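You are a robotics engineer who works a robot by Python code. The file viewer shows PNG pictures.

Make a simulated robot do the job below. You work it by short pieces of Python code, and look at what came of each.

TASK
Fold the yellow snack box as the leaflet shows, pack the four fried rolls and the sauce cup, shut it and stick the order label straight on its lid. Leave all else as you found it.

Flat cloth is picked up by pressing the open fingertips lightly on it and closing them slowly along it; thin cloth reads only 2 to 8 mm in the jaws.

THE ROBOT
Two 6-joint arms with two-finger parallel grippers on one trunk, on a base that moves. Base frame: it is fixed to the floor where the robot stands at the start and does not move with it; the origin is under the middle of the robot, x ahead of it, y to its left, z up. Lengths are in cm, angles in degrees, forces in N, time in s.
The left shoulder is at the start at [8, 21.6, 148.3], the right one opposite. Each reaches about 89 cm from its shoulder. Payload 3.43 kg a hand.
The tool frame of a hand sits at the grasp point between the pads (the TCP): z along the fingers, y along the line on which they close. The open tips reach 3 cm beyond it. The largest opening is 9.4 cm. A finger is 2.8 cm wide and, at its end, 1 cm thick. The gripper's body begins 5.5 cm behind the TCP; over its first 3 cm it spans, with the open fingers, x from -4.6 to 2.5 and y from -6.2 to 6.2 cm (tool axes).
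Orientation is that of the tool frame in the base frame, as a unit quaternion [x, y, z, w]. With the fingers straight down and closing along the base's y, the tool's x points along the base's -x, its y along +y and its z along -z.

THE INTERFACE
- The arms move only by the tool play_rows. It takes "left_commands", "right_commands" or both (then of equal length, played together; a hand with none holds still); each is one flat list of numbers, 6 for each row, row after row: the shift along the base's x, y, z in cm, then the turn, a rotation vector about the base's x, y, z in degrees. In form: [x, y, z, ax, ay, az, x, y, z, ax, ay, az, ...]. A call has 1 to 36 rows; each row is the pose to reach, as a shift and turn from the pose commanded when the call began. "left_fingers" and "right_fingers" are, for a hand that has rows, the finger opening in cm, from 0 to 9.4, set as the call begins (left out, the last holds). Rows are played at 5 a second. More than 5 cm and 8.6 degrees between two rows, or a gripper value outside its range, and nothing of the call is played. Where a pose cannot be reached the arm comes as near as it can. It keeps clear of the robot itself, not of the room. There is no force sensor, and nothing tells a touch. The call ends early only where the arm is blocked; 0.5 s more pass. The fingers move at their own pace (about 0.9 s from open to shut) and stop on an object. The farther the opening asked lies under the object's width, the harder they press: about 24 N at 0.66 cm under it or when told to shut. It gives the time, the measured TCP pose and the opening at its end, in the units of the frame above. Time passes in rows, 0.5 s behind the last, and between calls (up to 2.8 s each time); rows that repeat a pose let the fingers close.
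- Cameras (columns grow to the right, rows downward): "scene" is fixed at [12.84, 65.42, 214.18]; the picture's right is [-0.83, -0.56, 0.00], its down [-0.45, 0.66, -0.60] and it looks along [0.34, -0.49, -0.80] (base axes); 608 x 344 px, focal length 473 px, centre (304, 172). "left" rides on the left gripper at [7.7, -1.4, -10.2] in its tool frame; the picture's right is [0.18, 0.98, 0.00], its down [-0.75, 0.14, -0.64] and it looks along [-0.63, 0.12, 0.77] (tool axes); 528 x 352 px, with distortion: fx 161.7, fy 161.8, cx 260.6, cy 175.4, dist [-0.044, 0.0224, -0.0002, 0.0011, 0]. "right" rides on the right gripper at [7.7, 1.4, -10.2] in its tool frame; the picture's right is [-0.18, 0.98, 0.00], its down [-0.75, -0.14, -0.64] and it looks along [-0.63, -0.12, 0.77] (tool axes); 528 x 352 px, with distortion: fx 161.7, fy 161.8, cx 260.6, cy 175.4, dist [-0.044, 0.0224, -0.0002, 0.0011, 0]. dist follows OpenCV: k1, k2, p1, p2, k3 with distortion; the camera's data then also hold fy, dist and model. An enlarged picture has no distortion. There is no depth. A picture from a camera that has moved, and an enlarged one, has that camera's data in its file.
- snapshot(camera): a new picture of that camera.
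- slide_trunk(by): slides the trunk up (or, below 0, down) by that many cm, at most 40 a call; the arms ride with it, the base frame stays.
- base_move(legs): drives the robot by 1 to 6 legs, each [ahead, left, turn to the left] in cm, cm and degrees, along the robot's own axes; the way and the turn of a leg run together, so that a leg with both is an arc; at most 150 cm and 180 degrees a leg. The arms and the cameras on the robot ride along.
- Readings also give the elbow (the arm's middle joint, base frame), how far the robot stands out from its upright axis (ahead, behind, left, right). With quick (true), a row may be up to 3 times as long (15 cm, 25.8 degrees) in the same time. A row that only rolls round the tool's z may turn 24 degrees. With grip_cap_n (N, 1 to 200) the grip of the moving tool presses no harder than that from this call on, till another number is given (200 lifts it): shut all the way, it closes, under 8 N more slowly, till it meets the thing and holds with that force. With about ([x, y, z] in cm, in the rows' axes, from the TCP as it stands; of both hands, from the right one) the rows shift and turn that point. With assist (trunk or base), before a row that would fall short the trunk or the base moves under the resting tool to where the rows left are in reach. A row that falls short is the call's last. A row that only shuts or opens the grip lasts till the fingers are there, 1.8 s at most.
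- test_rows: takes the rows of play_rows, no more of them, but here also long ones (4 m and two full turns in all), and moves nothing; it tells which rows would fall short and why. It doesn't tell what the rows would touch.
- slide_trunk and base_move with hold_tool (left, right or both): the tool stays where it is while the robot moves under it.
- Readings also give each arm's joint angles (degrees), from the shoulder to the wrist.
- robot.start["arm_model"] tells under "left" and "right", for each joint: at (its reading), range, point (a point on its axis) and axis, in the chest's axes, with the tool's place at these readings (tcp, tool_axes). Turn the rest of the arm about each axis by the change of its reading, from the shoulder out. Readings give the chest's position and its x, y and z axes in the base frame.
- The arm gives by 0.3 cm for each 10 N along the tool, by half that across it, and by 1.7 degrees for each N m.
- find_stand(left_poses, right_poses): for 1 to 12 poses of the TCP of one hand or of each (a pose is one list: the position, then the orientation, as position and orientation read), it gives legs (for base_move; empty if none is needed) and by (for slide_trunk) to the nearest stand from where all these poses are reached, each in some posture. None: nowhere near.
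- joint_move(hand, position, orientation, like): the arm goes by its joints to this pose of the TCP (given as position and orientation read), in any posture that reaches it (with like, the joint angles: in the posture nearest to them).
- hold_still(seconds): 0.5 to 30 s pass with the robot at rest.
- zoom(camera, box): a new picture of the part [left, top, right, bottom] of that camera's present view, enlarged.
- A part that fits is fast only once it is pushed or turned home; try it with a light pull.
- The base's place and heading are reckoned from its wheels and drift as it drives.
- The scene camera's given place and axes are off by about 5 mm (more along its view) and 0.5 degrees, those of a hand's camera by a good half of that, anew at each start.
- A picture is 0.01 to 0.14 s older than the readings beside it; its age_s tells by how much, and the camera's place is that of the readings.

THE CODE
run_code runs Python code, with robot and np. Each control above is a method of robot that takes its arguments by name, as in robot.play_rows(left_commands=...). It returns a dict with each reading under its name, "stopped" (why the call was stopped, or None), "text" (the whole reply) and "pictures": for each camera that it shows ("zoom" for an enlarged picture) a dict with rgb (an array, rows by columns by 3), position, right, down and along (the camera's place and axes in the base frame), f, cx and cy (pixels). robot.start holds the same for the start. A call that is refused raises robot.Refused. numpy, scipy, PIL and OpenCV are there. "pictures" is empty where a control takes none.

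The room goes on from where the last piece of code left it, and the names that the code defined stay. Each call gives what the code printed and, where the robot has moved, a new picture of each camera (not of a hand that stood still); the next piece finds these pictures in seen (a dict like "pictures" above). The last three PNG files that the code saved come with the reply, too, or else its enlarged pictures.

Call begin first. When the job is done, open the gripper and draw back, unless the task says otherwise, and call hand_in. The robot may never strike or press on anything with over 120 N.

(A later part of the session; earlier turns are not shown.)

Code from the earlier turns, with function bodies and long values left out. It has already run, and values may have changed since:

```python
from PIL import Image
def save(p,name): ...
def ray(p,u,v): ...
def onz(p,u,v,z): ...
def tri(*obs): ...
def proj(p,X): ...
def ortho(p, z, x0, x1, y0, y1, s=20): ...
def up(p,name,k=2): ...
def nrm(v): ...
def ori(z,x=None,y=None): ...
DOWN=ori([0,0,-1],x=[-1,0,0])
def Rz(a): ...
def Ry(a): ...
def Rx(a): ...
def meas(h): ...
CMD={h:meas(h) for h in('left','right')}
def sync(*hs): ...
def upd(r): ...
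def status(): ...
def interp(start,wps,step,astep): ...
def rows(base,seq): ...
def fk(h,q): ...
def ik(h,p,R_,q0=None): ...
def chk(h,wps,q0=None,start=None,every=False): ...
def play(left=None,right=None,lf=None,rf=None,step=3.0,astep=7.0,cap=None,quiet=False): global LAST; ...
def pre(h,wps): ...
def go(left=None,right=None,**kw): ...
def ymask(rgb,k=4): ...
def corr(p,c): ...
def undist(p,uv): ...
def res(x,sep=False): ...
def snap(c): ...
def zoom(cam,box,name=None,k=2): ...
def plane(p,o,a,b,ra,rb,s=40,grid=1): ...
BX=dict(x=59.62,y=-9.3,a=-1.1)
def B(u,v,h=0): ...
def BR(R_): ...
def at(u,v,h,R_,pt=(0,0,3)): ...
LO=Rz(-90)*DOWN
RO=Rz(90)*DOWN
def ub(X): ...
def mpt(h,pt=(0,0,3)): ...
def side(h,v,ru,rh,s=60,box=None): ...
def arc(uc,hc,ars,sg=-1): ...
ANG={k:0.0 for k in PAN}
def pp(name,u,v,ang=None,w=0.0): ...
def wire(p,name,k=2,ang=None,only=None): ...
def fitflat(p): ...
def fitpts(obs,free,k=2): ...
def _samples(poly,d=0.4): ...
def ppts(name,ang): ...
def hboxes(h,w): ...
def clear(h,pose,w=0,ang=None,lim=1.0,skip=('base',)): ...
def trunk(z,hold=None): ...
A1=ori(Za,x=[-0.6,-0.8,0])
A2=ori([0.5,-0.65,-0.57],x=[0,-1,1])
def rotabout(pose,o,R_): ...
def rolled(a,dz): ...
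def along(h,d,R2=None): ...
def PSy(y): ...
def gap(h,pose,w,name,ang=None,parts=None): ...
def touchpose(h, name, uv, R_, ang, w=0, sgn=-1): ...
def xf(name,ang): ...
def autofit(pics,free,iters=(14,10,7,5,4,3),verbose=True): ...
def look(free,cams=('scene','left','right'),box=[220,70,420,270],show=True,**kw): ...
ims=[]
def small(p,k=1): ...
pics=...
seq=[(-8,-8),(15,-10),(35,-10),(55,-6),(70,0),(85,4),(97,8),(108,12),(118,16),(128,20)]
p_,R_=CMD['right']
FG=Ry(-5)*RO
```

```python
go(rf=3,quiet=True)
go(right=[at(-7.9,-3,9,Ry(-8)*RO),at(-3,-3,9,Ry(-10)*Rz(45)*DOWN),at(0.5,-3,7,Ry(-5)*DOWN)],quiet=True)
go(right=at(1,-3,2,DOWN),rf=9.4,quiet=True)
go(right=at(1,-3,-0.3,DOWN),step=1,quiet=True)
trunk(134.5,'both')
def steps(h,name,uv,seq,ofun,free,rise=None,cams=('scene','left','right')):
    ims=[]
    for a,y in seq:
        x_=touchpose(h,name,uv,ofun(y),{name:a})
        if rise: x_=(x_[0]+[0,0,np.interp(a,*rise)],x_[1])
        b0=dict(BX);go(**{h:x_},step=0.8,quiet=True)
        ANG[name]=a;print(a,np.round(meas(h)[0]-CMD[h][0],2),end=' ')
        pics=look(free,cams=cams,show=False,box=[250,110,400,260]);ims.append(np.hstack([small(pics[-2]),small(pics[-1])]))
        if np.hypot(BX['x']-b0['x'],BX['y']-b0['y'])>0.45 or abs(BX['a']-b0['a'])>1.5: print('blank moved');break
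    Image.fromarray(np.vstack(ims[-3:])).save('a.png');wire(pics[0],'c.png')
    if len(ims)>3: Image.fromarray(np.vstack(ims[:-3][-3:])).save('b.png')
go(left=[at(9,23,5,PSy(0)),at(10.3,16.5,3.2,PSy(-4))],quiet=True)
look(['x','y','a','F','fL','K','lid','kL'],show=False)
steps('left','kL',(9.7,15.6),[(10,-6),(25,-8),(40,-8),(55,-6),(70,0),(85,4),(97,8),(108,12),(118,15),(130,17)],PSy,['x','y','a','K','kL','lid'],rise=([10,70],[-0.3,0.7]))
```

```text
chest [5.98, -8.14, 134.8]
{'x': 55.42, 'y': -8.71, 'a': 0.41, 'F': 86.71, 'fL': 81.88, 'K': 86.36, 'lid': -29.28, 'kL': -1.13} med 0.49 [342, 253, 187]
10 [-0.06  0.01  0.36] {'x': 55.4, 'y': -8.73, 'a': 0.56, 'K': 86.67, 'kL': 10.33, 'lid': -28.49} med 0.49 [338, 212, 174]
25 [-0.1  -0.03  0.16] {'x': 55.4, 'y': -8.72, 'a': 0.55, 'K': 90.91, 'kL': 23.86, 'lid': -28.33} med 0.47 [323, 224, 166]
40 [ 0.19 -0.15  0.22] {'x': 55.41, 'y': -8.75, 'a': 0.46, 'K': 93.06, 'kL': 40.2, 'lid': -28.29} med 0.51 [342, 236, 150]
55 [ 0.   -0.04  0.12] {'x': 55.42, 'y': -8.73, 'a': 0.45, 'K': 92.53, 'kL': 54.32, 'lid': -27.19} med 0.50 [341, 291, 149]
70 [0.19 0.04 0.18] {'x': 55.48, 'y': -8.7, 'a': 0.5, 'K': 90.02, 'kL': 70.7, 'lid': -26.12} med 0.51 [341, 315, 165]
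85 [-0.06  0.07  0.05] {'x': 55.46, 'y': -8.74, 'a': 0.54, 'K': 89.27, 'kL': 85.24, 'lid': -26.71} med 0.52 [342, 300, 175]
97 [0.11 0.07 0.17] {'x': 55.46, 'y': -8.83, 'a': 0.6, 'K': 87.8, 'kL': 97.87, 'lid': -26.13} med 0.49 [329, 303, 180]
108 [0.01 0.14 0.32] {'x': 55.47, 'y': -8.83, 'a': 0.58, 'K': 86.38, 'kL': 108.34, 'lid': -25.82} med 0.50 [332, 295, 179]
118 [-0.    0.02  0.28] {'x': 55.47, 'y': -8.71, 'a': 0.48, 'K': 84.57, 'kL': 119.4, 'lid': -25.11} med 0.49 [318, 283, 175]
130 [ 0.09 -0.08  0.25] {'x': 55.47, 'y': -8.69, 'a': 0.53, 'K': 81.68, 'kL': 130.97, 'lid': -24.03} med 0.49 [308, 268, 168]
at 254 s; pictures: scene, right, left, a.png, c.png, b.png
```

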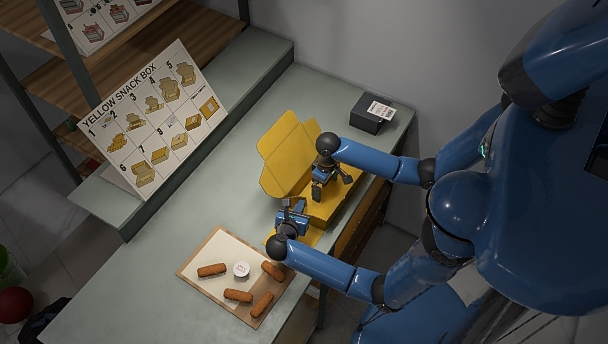

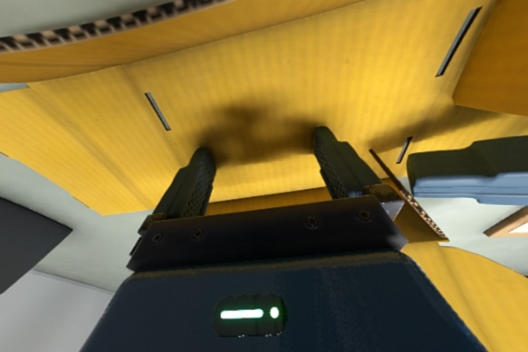

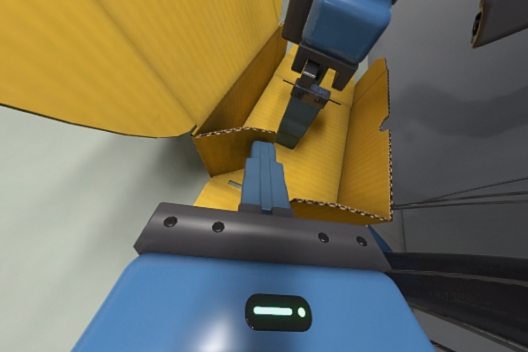

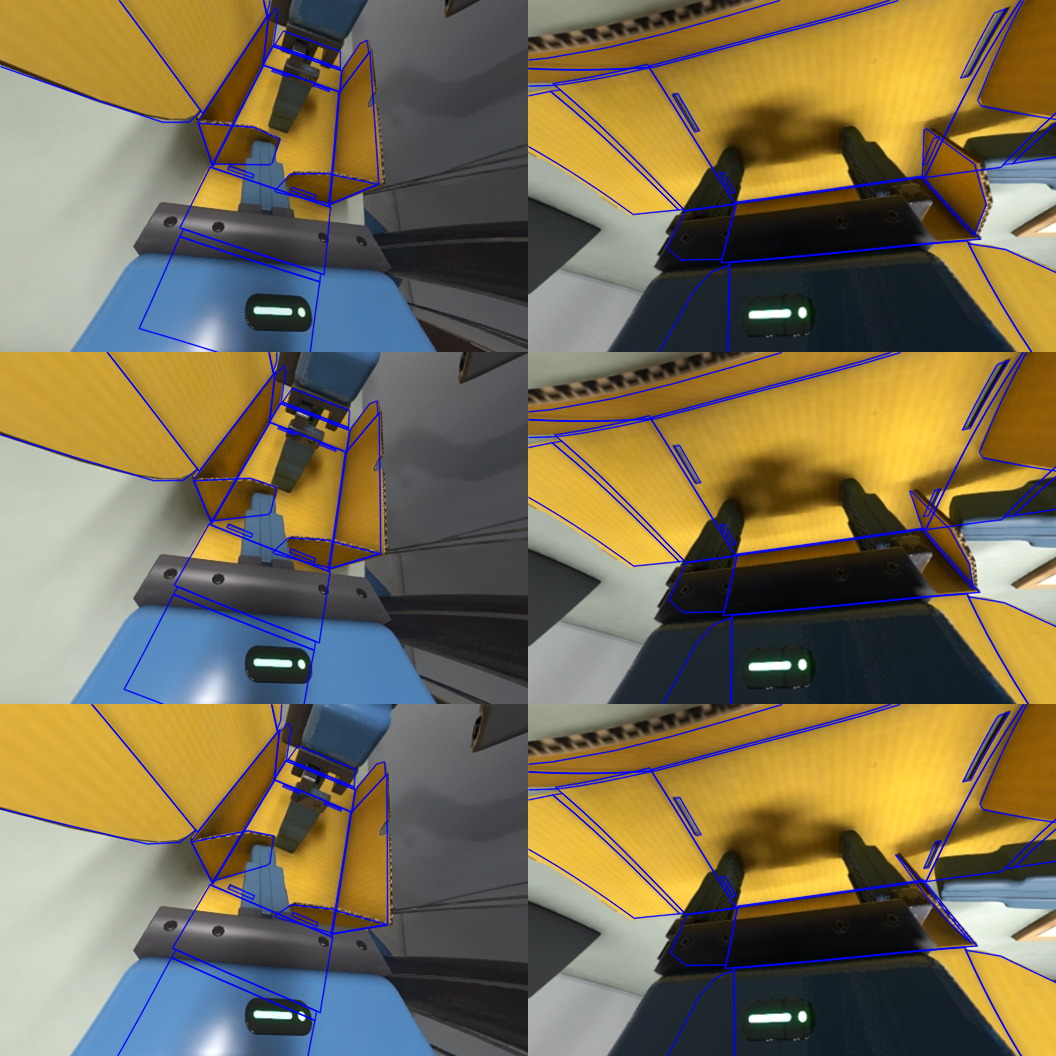

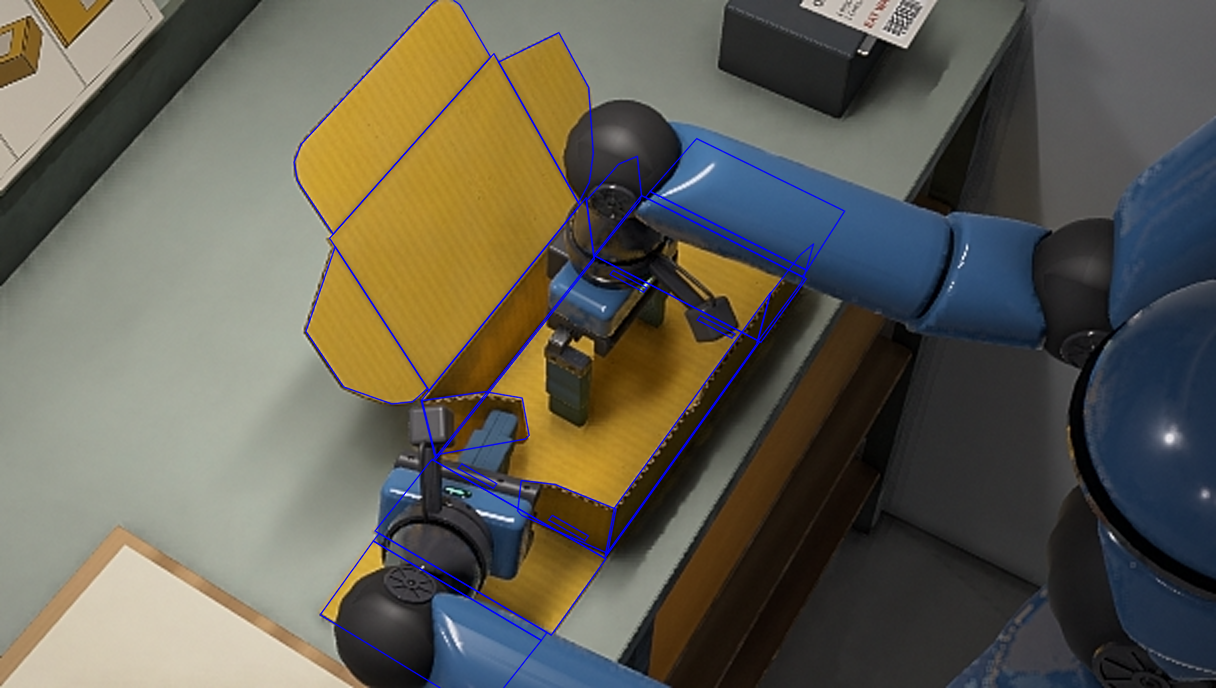

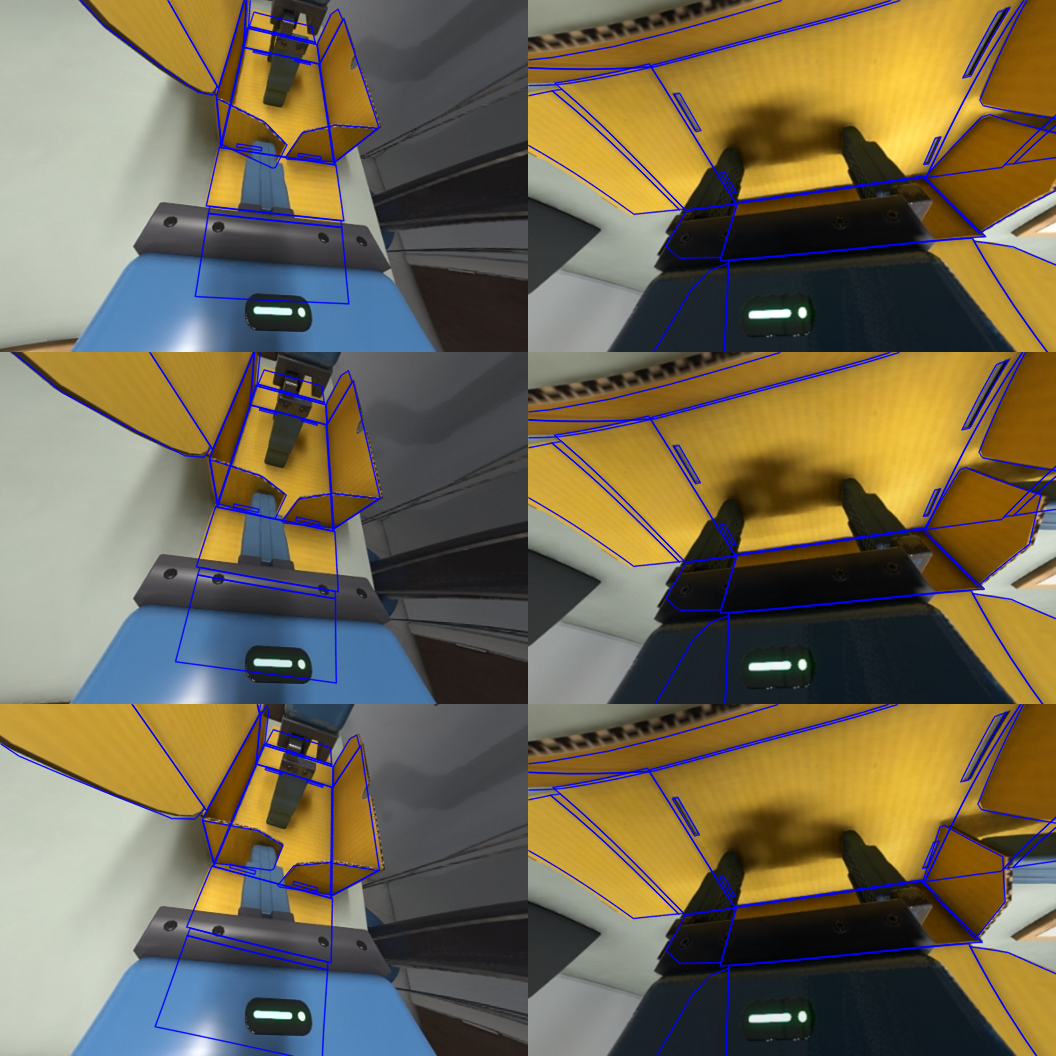

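```python
go(left=[touchpose('left','kL',(9.7,15.6),PSy(y),{'kL':a}) for a,y in[(105,12),(80,8)]]+[at(2,19,6,PSy(8))],step=1.5,quiet=True)
ANG['kL']=84;ANG['K']=86;ANG['lid']=-28
look(['x','y','a','F','fL','K','lid','kL'],show=False)
trunk(140,'both')
def PSr(y,t=45): return Rz(-y)*Rx(90-t)*LO
p_,R_=CMD['right']
wr=[(p_+[0,0,7],R_),at(-1,-12,12,Rz(-30)*Ry(-20)*Rx(15)*DOWN),at(-6,-20,12,PSr(25))]
wl=[at(1,18,11,A2),at(0,14,13,A1),at(0,6,12,Ry(-15)*DOWN),at(1,3,6,DOWN)]
chk('right',wr);chk('left',wl)
go(right=wr,quiet=True);go(left=wl,rf=0,quiet=True)
go(left=at(1,3,2,DOWN),lf=9.4,quiet=True)
go(left=at(1,3,-0.3,DOWN),step=1)
look(['x','y','a','F','fL','K','lid','kL','fR','kR']);
```

```text
{'x': 55.49, 'y': -8.79, 'a': 0.63, 'F': 86.43, 'fL': 81.98, 'K': 81.62, 'lid': -26.52, 'kL': 87.98} med 0.49 [371, 350, 175]
chest [5.86, -8.0, 139.79]
right end q [  26.   -3.    0.  116.   48. -108.  106.] worst 0.0 elbow [ 15.43 -30.37 103.44] wrist [ 42.86 -44.   112.62]
left end q [ -24.   19.    0.   89.    0. -109.   25.] worst 0.0 elbow [ 27.99   7.16 106.84] wrist [ 56.45  -5.78 113.5 ]
left [56.52 -5.87 87.2 ] err [ 0.07 -0.09  0.5 ] rot 0.3 w 9.37 q [-24.  18.   0.  81.   0. -99.  25.]
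right [ 48.8  -30.8   98.21] err [-0.03 -0.01  0.09] rot 0.4 w 0.02 q [  26.   -3.    0.  116.   48. -108.  106.]
{'x': 55.4, 'y': -8.67, 'a': 0.42, 'F': 86.95, 'fL': 81.39, 'K': 81.34, 'lid': -26.44, 'kL': 87.25, 'fR': -1.39, 'kR': 0.56} med 0.27 [437, 228, 239]
at 271 s; pictures: scene, right, left, a.png, b.png, c.png
```

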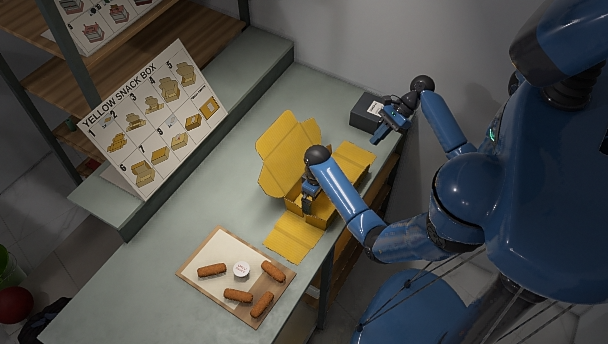

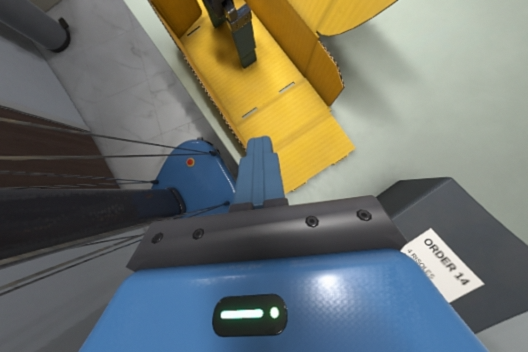

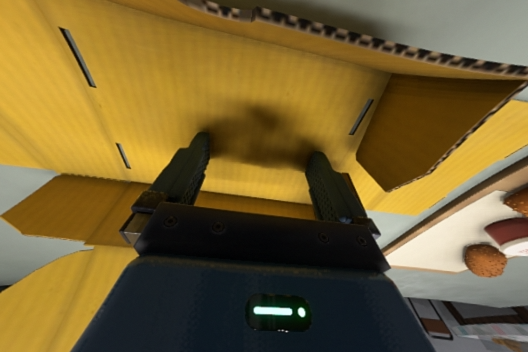

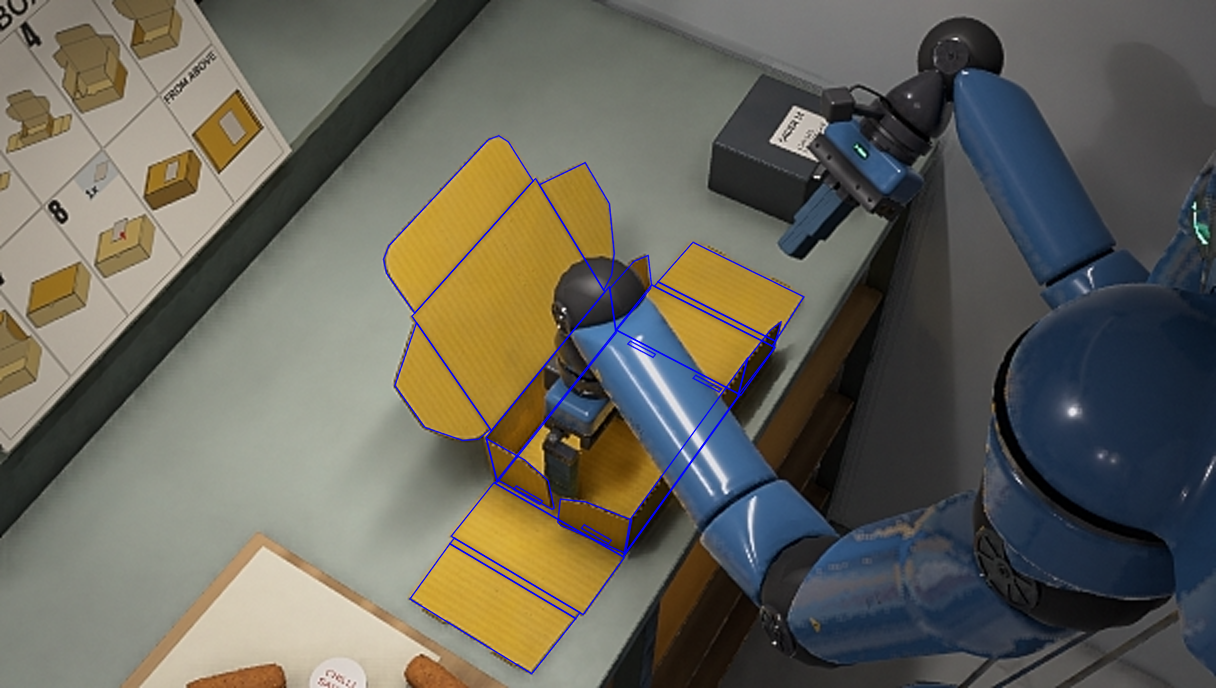

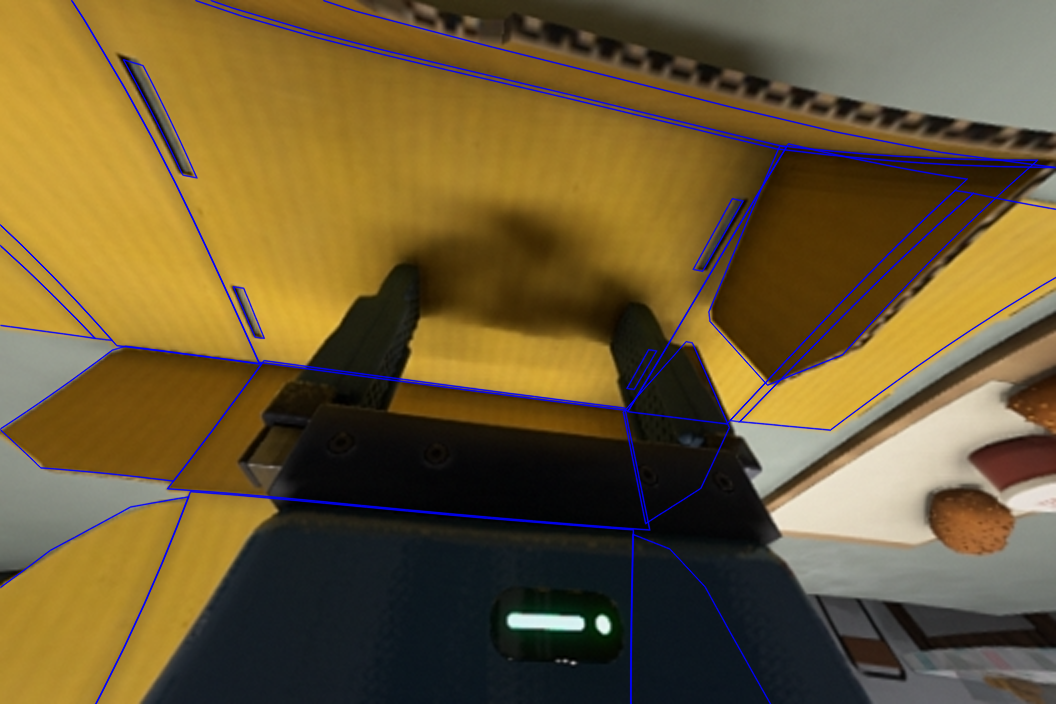

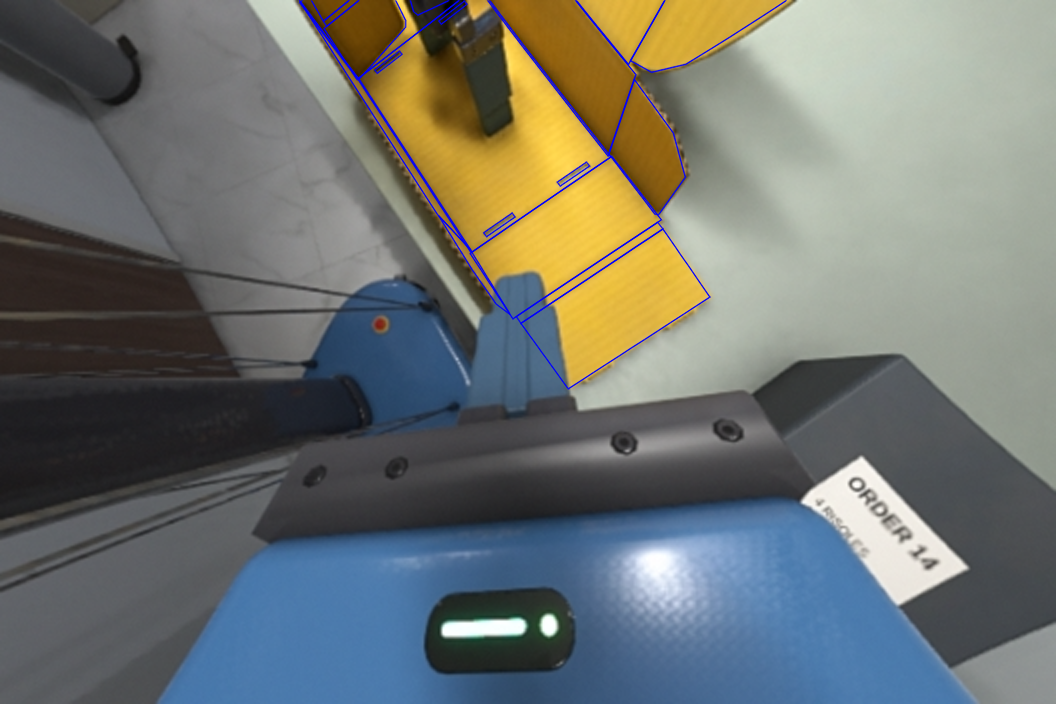

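```python
seq=[(10,28),(25,28),(40,25),(55,20),(70,14),(85,10),(97,5),(108,0),(118,-5),(130,-10)]
for a,y in seq[::3]:
    x_=touchpose('right','fR',(-9.9,-15.6),PSr(y),{'fR':a});print(a,clear('right',x_,ang={'fR':a},lim=0.7),ik('right',*x_))
go(right=[at(-11,-18,7,PSr(28)),at(-10,-15.8,3,PSr(28))],quiet=True)
steps('right','fR',(-9.9,-15.6),seq,PSr,['x','y','a','F','fR'],rise=([10,70],[-0.3,0.7]))
```

```text
10 ['tip+/fR 0.0', 'tip-/fR 0.7'] (array([ 19.8 , -12.27,   0.  , 108.43,  44.47, -89.05,  99.83]), 2.988966171932557e-13)
55 ['tip+/fR 0.0', 'tip-/fR 0.2'] (array([ 15.62,  -3.36,   0.  , 100.23,  44.89, -92.23,  97.63]), 3.6751736110145125e-14)
97 ['tip+/fR 0.2', 'tip-/fR 0.0'] (array([  9.67,   5.02,   0.  ,  90.89,  45.3 , -97.93,  90.59]), 6.489537349153597e-13)
130 ['tip+/fR 0.4', 'tip-/fR 0.0'] (array([   4.7 ,   10.66,    0.  ,   83.68,   44.65, -103.89,   82.27]), 4.696335255691182e-14)
10 [ 0.06 -0.03 -0.19] {'x': 55.41, 'y': -8.68, 'a': 0.39, 'F': 90.5, 'fR': 8.0} med 0.49 [404, 253, 165]
25 [ 0.25  0.06 -0.04] {'x': 55.47, 'y': -8.76, 'a': 0.75, 'F': 92.36, 'fR': 23.01} med 0.48 [395, 247, 172]
40 [ 0.05 -0.02 -0.2 ] {'x': 55.44, 'y': -8.74, 'a': 0.76, 'F': 92.61, 'fR': 39.07} med 0.47 [377, 251, 150]
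55 [ 0.05 -0.09 -0.11] {'x': 55.38, 'y': -8.69, 'a': 0.64, 'F': 92.94, 'fR': 54.94} med 0.50 [394, 262, 179]
70 [ 0.03 -0.03 -0.25] {'x': 55.46, 'y': -8.71, 'a': 0.58, 'F': 92.06, 'fR': 71.26} med 0.49 [404, 239, 190]
85 [ 0.13  0.02 -0.19] {'x': 55.5, 'y': -8.71, 'a': 0.76, 'F': 92.11, 'fR': 84.88} med 0.51 [378, 257, 191]
97 [ 0.14 -0.01 -0.24] {'x': 55.35, 'y': -8.7, 'a': 0.64, 'F': 93.23, 'fR': 96.76} med 0.50 [365, 271, 187]
108 [ 0.14  0.01 -0.08] {'x': 55.51, 'y': -8.72, 'a': 0.61, 'F': 91.67, 'fR': 108.54} med 0.49 [362, 251, 174]
118 [ 0.04 -0.12 -0.13] {'x': 55.49, 'y': -8.73, 'a': 0.57, 'F': 90.83, 'fR': 119.09} med 0.50 [362, 276, 162]
130 [ 0.2   0.01 -0.12] {'x': 55.48, 'y': -8.7, 'a': 0.65, 'F': 90.32, 'fR': 129.35} med 0.50 [358, 270, 153]
at 282 s; pictures: scene, right, a.png, c.png, b.png
```

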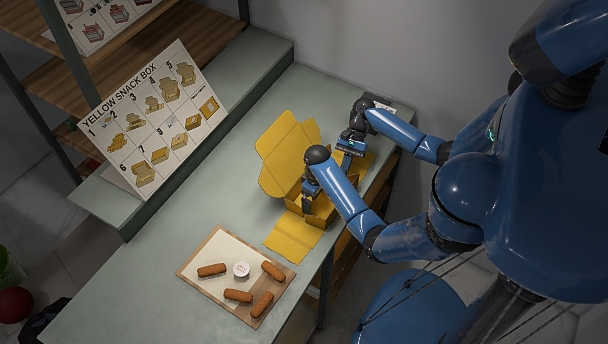

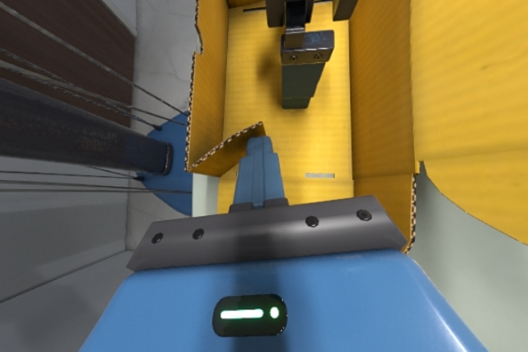

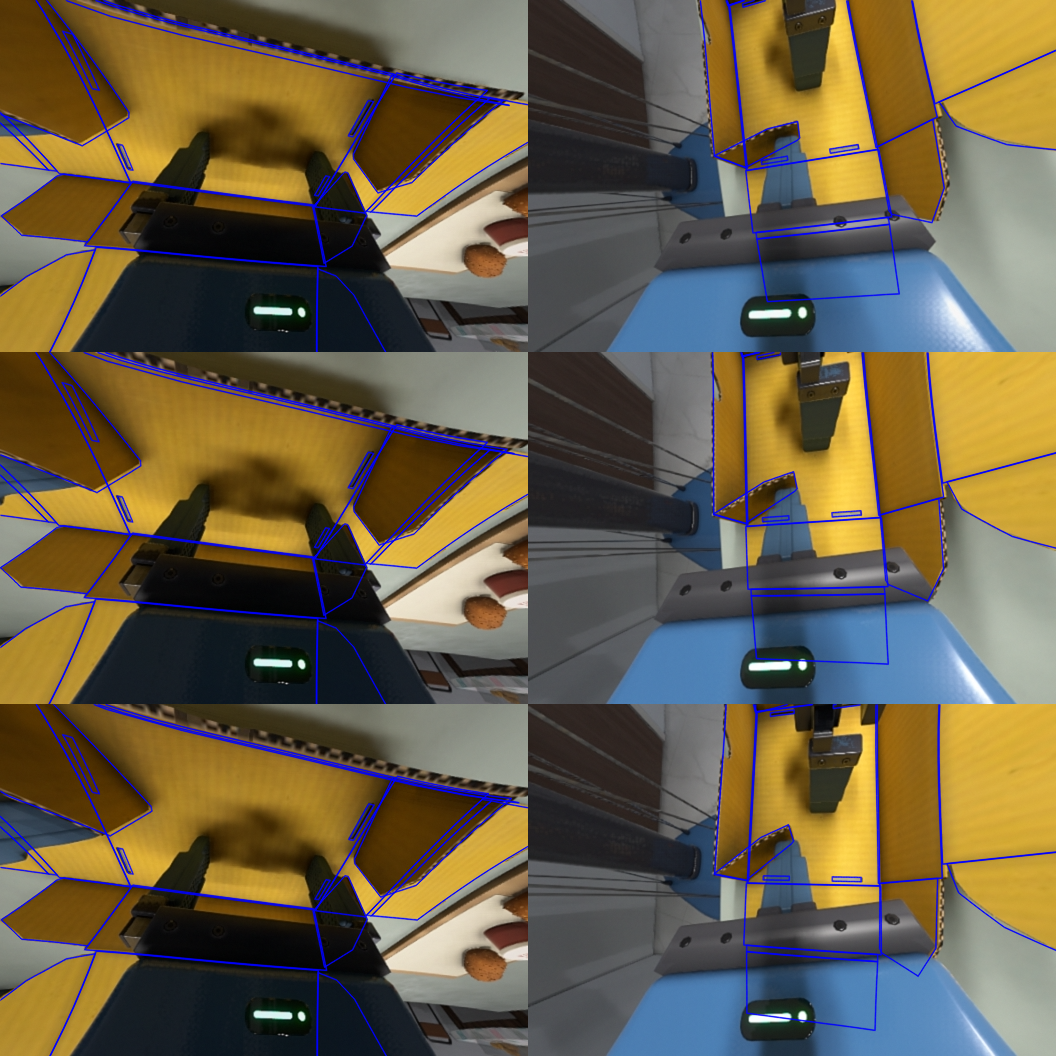

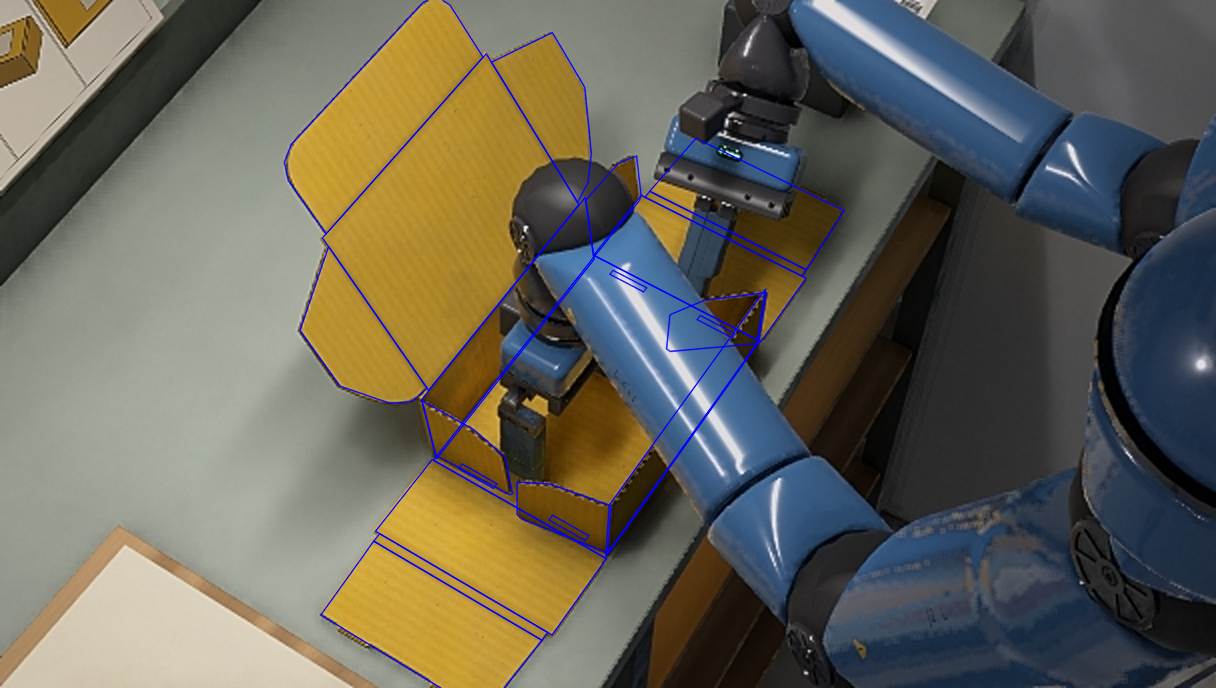

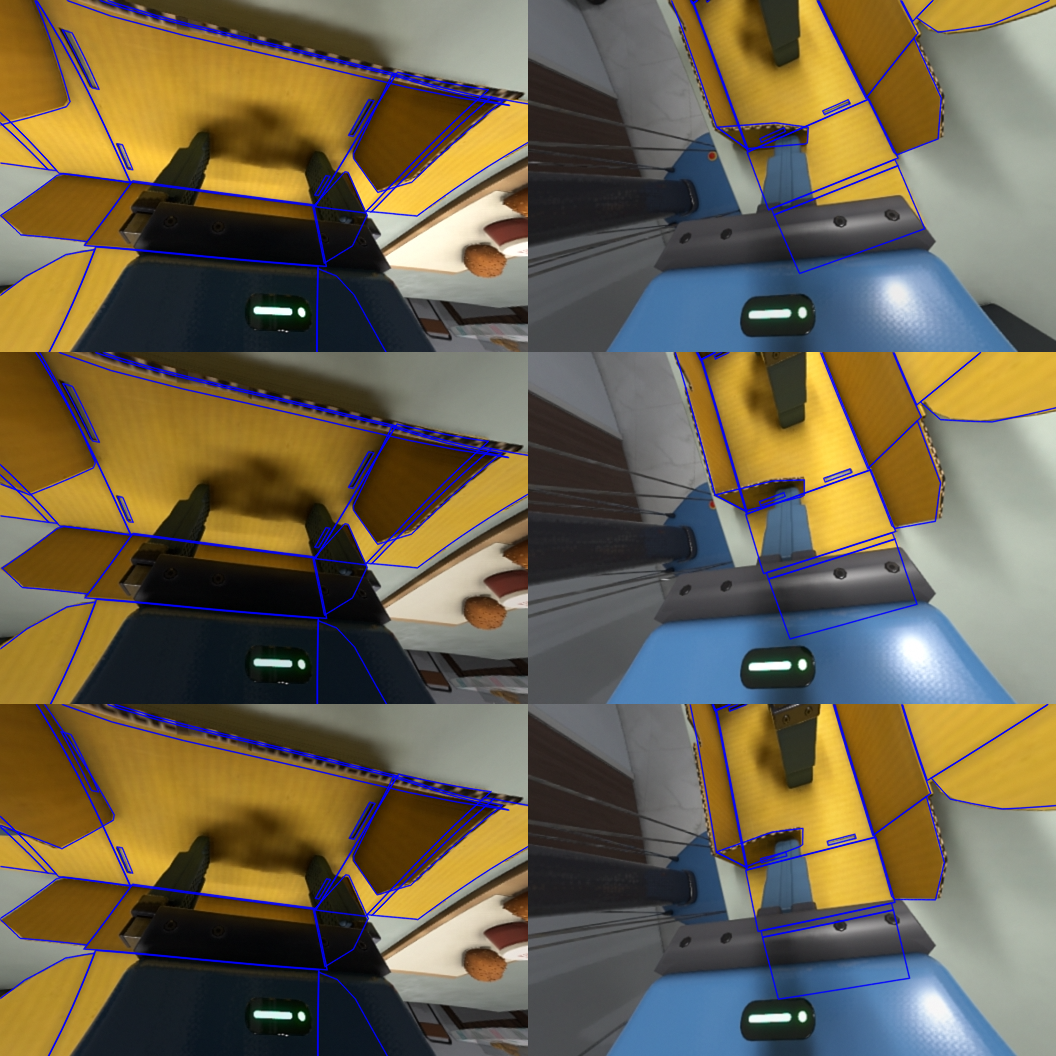

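```python
go(right=[touchpose('right','fR',(-9.9,-15.6),PSr(y),{'fR':a}) for a,y in[(105,0),(80,8)]]+[at(-1,-17,6,PSr(5))],step=1.5,quiet=True)
ANG['fR']=84;look(['x','y','a','F','fR','K','lid'],show=False)
seq=[(10,-6),(25,-8),(40,-8),(55,-6),(70,0),(85,4),(97,8),(108,12),(118,15),(128,17)]
for a,y in seq[::3]:
    x_=touchpose('right','kR',(9.7,-15.6),PSr(y),{'kR':a});print(a,clear('right',x_,ang={'kR':a},lim=0.7),ik('right',*x_))
w=[at(4,-21,7,PSr(0)),at(10.3,-20.5,6,PSr(-2)),at(10.3,-16,3.2,PSr(-4))]
print([clear('right',x_) for x_ in w])
go(right=w,quiet=True)
steps('right','kR',(9.7,-15.6),seq,PSr,['x','y','a','K','kR','lid'],rise=([10,70],[-0.2,0.5]))
```

```text
{'x': 55.47, 'y': -8.72, 'a': 0.69, 'F': 90.06, 'fR': 82.27, 'K': 81.7, 'lid': -27.08} med 0.39 [413, 274, 208]
10 ['tip-/kR 0.0', 'fin-/kR 0.2'] (array([ 12.17,  30.67,   0.  ,  52.43,  42.5 , -98.29,  71.6 ]), 3.5583990227247937e-14)
55 ['tip+/kR 0.5', 'tip-/kR 0.0'] (array([  11.88,   22.17,    0.  ,   67.21,   43.35, -102.69,   76.15]), 4.7059838331584165e-14)
97 ['tip+/kR 0.1', 'tip-/kR 0.0'] (array([  8.66,  10.67,   0.  ,  84.18,  45.15, -94.51,  92.44]), 3.074401928211719e-10)
128 ['tip+/kR 0.0', 'tip-/kR 0.3', 'fin-/fR 0.6'] (array([  4.55,   6.6 ,   0.  ,  89.29,  43.96, -86.07, 102.45]), 2.4969900639851516e-14)
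[[], [], []]
10 [ 0.05 -0.14  0.01] {'x': 55.43, 'y': -8.72, 'a': 0.48, 'K': 84.44, 'kR': 7.45, 'lid': -25.0} med 0.48 [405, 244, 145]
25 [ 0.05 -0.12 -0.16] {'x': 55.41, 'y': -8.71, 'a': 0.41, 'K': 87.26, 'kR': 23.55, 'lid': -24.6} med 0.49 [397, 230, 156]
40 [ 0.08 -0.1  -0.17] {'x': 55.45, 'y': -8.74, 'a': 0.52, 'K': 89.89, 'kR': 39.13, 'lid': -26.04} med 0.50 [385, 231, 163]
55 [ 0.14  0.16 -0.14] {'x': 55.45, 'y': -8.71, 'a': 0.5, 'K': 90.9, 'kR': 55.7, 'lid': -26.04} med 0.49 [384, 234, 196]
70 [ 0.18 -0.04 -0.03] {'x': 55.47, 'y': -8.74, 'a': 0.6, 'K': 90.29, 'kR': 71.6, 'lid': -25.9} med 0.50 [383, 245, 196]
85 [ 0.09 -0.01 -0.25] {'x': 55.38, 'y': -8.73, 'a': 0.39, 'K': 89.44, 'kR': 88.2, 'lid': -25.44} med 0.51 [369, 247, 201]
97 [-0.06  0.12 -0.16] {'x': 55.45, 'y': -8.72, 'a': 0.54, 'K': 88.78, 'kR': 99.87, 'lid': -25.77} med 0.51 [377, 254, 204]
108 [ 0.19 -0.03 -0.23] {'x': 55.4, 'y': -8.72, 'a': 0.47, 'K': 87.13, 'kR': 110.04, 'lid': -25.84} med 0.50 [374, 250, 204]
118 [ 0.1  -0.02 -0.08] {'x': 55.43, 'y': -8.67, 'a': 0.46, 'K': 85.64, 'kR': 118.8, 'lid': -25.64} med 0.44 [369, 248, 196]
128 [ 0.2   0.12 -0.21] {'x': 55.38, 'y': -8.64, 'a': 0.31, 'K': 84.18, 'kR': 131.06, 'lid': -25.04} med 0.50 [365, 235, 216]
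at 296 s; pictures: scene, right, a.png, c.png, b.png
```

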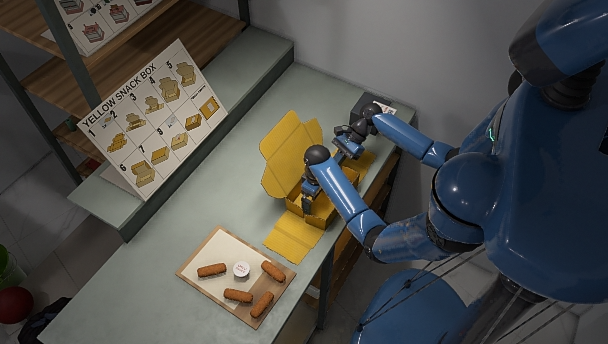

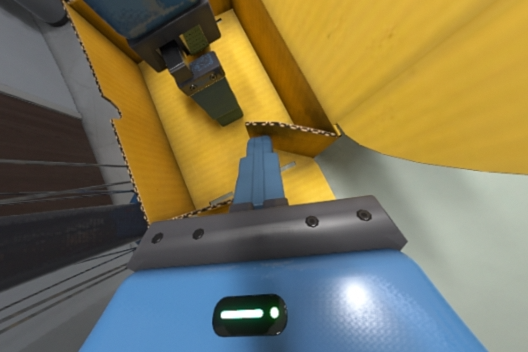

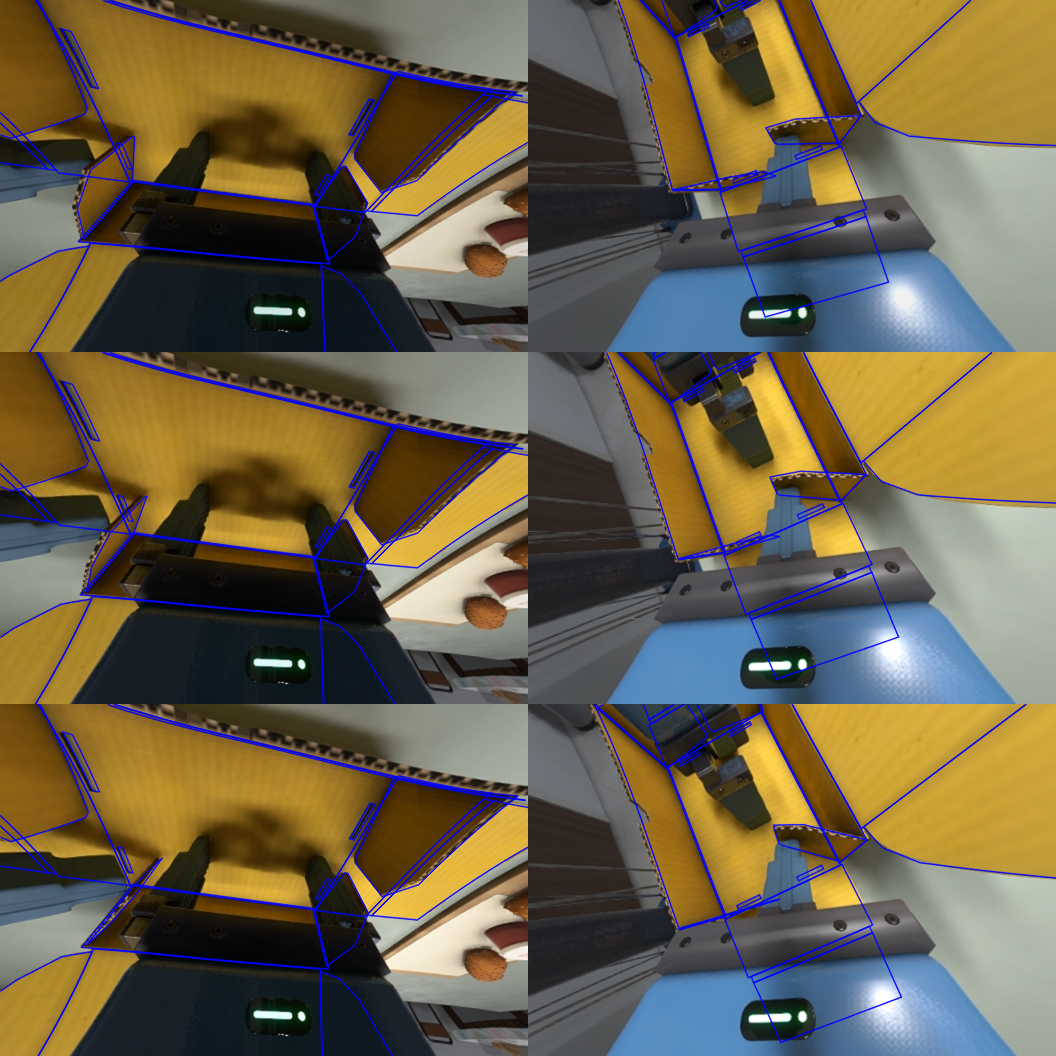

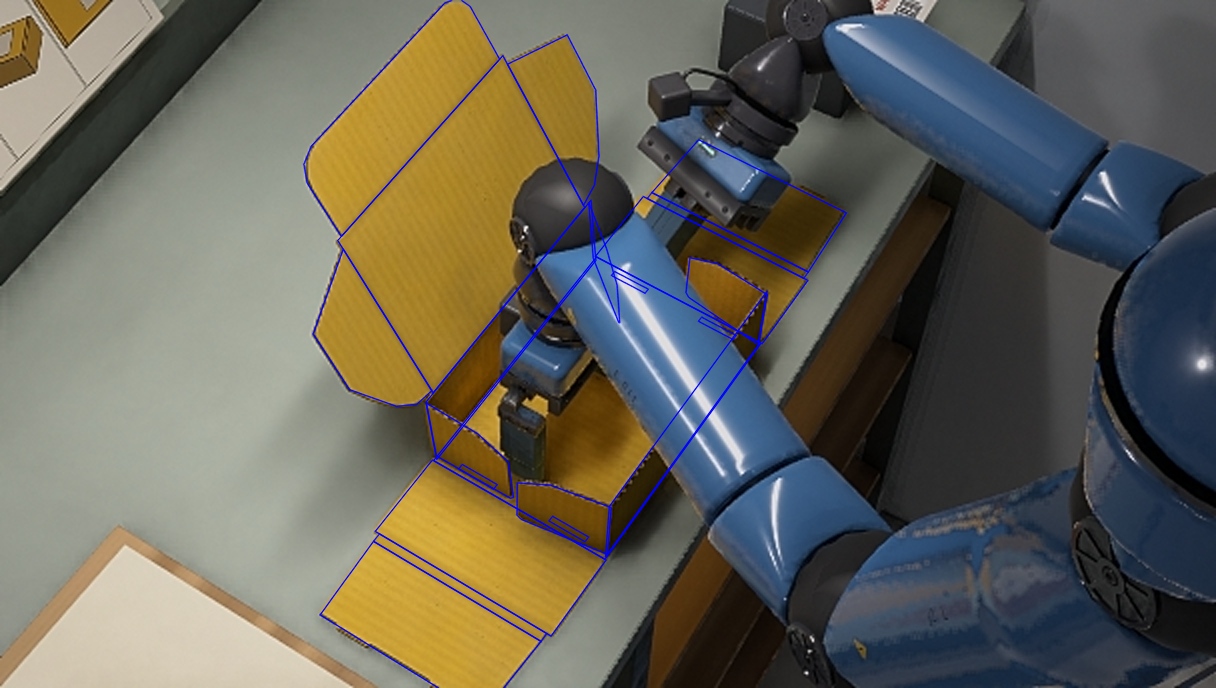

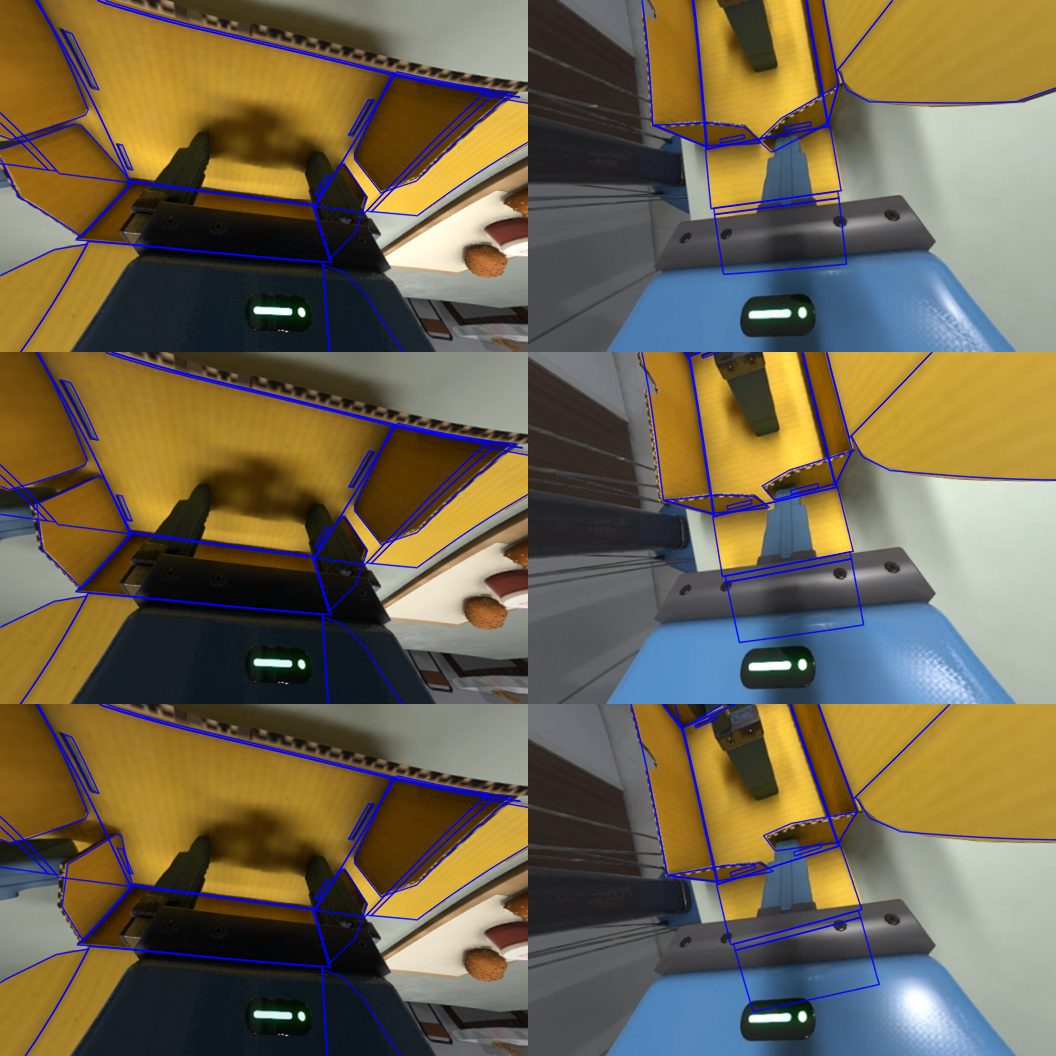

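```python
go(right=[touchpose('right','kR',(9.7,-15.6),PSr(y),{'kR':a}) for a,y in[(105,12),(80,8)]]+[at(1,-18,9,PSr(10)),at(-6,-21,12,PSr(25))],step=1.5,quiet=True)
ANG['kR']=86;look(['x','y','a','F','fR','K','lid','kR','fL','kL'],show=False)
go(left=[at(1,3,0.8,DOWN),at(0,0,0.8,DOWN),at(-5.3,0,0.8,DOWN)],step=1,quiet=True)
BX.update(x=49.1,y=-8.7,a=3)
go(left=[at(-5.6,0,0.8,DOWN),at(-4.5,0,0.9,DOWN)],step=0.7,astep=1)
look(['x','y','a','F','fR','K','lid','kR','fL','kL'],box=[235,80,435,280]);
```

```text
{'x': 55.4, 'y': -8.68, 'a': 0.51, 'F': 90.58, 'fR': 82.56, 'K': 83.88, 'lid': -26.11, 'kR': 85.09, 'fL': 82.59, 'kL': 88.73} med 0.27 [412, 268, 272]
left [44.7  -8.96 88.08] err [ 0.09 -0.02  0.18] rot 0.2 w 9.43 q [ -36.    4.    0.  101.    0. -105.   39.]
right [ 48.8  -31.66  97.87] err [ 0.2  -0.06 -0.25] rot 0.2 w 0.02 q [  28.   -3.    0.  116.   48. -108.  104.]
{'x': 49.29, 'y': -8.91, 'a': 2.59, 'F': 87.67, 'fR': 82.78, 'K': 82.3, 'lid': -25.91, 'kR': 85.46, 'fL': 81.78, 'kL': 87.21} med 0.47 [436, 223, 222]
at 305 s; pictures: scene, right, left, a.png, b.png, c.png
```

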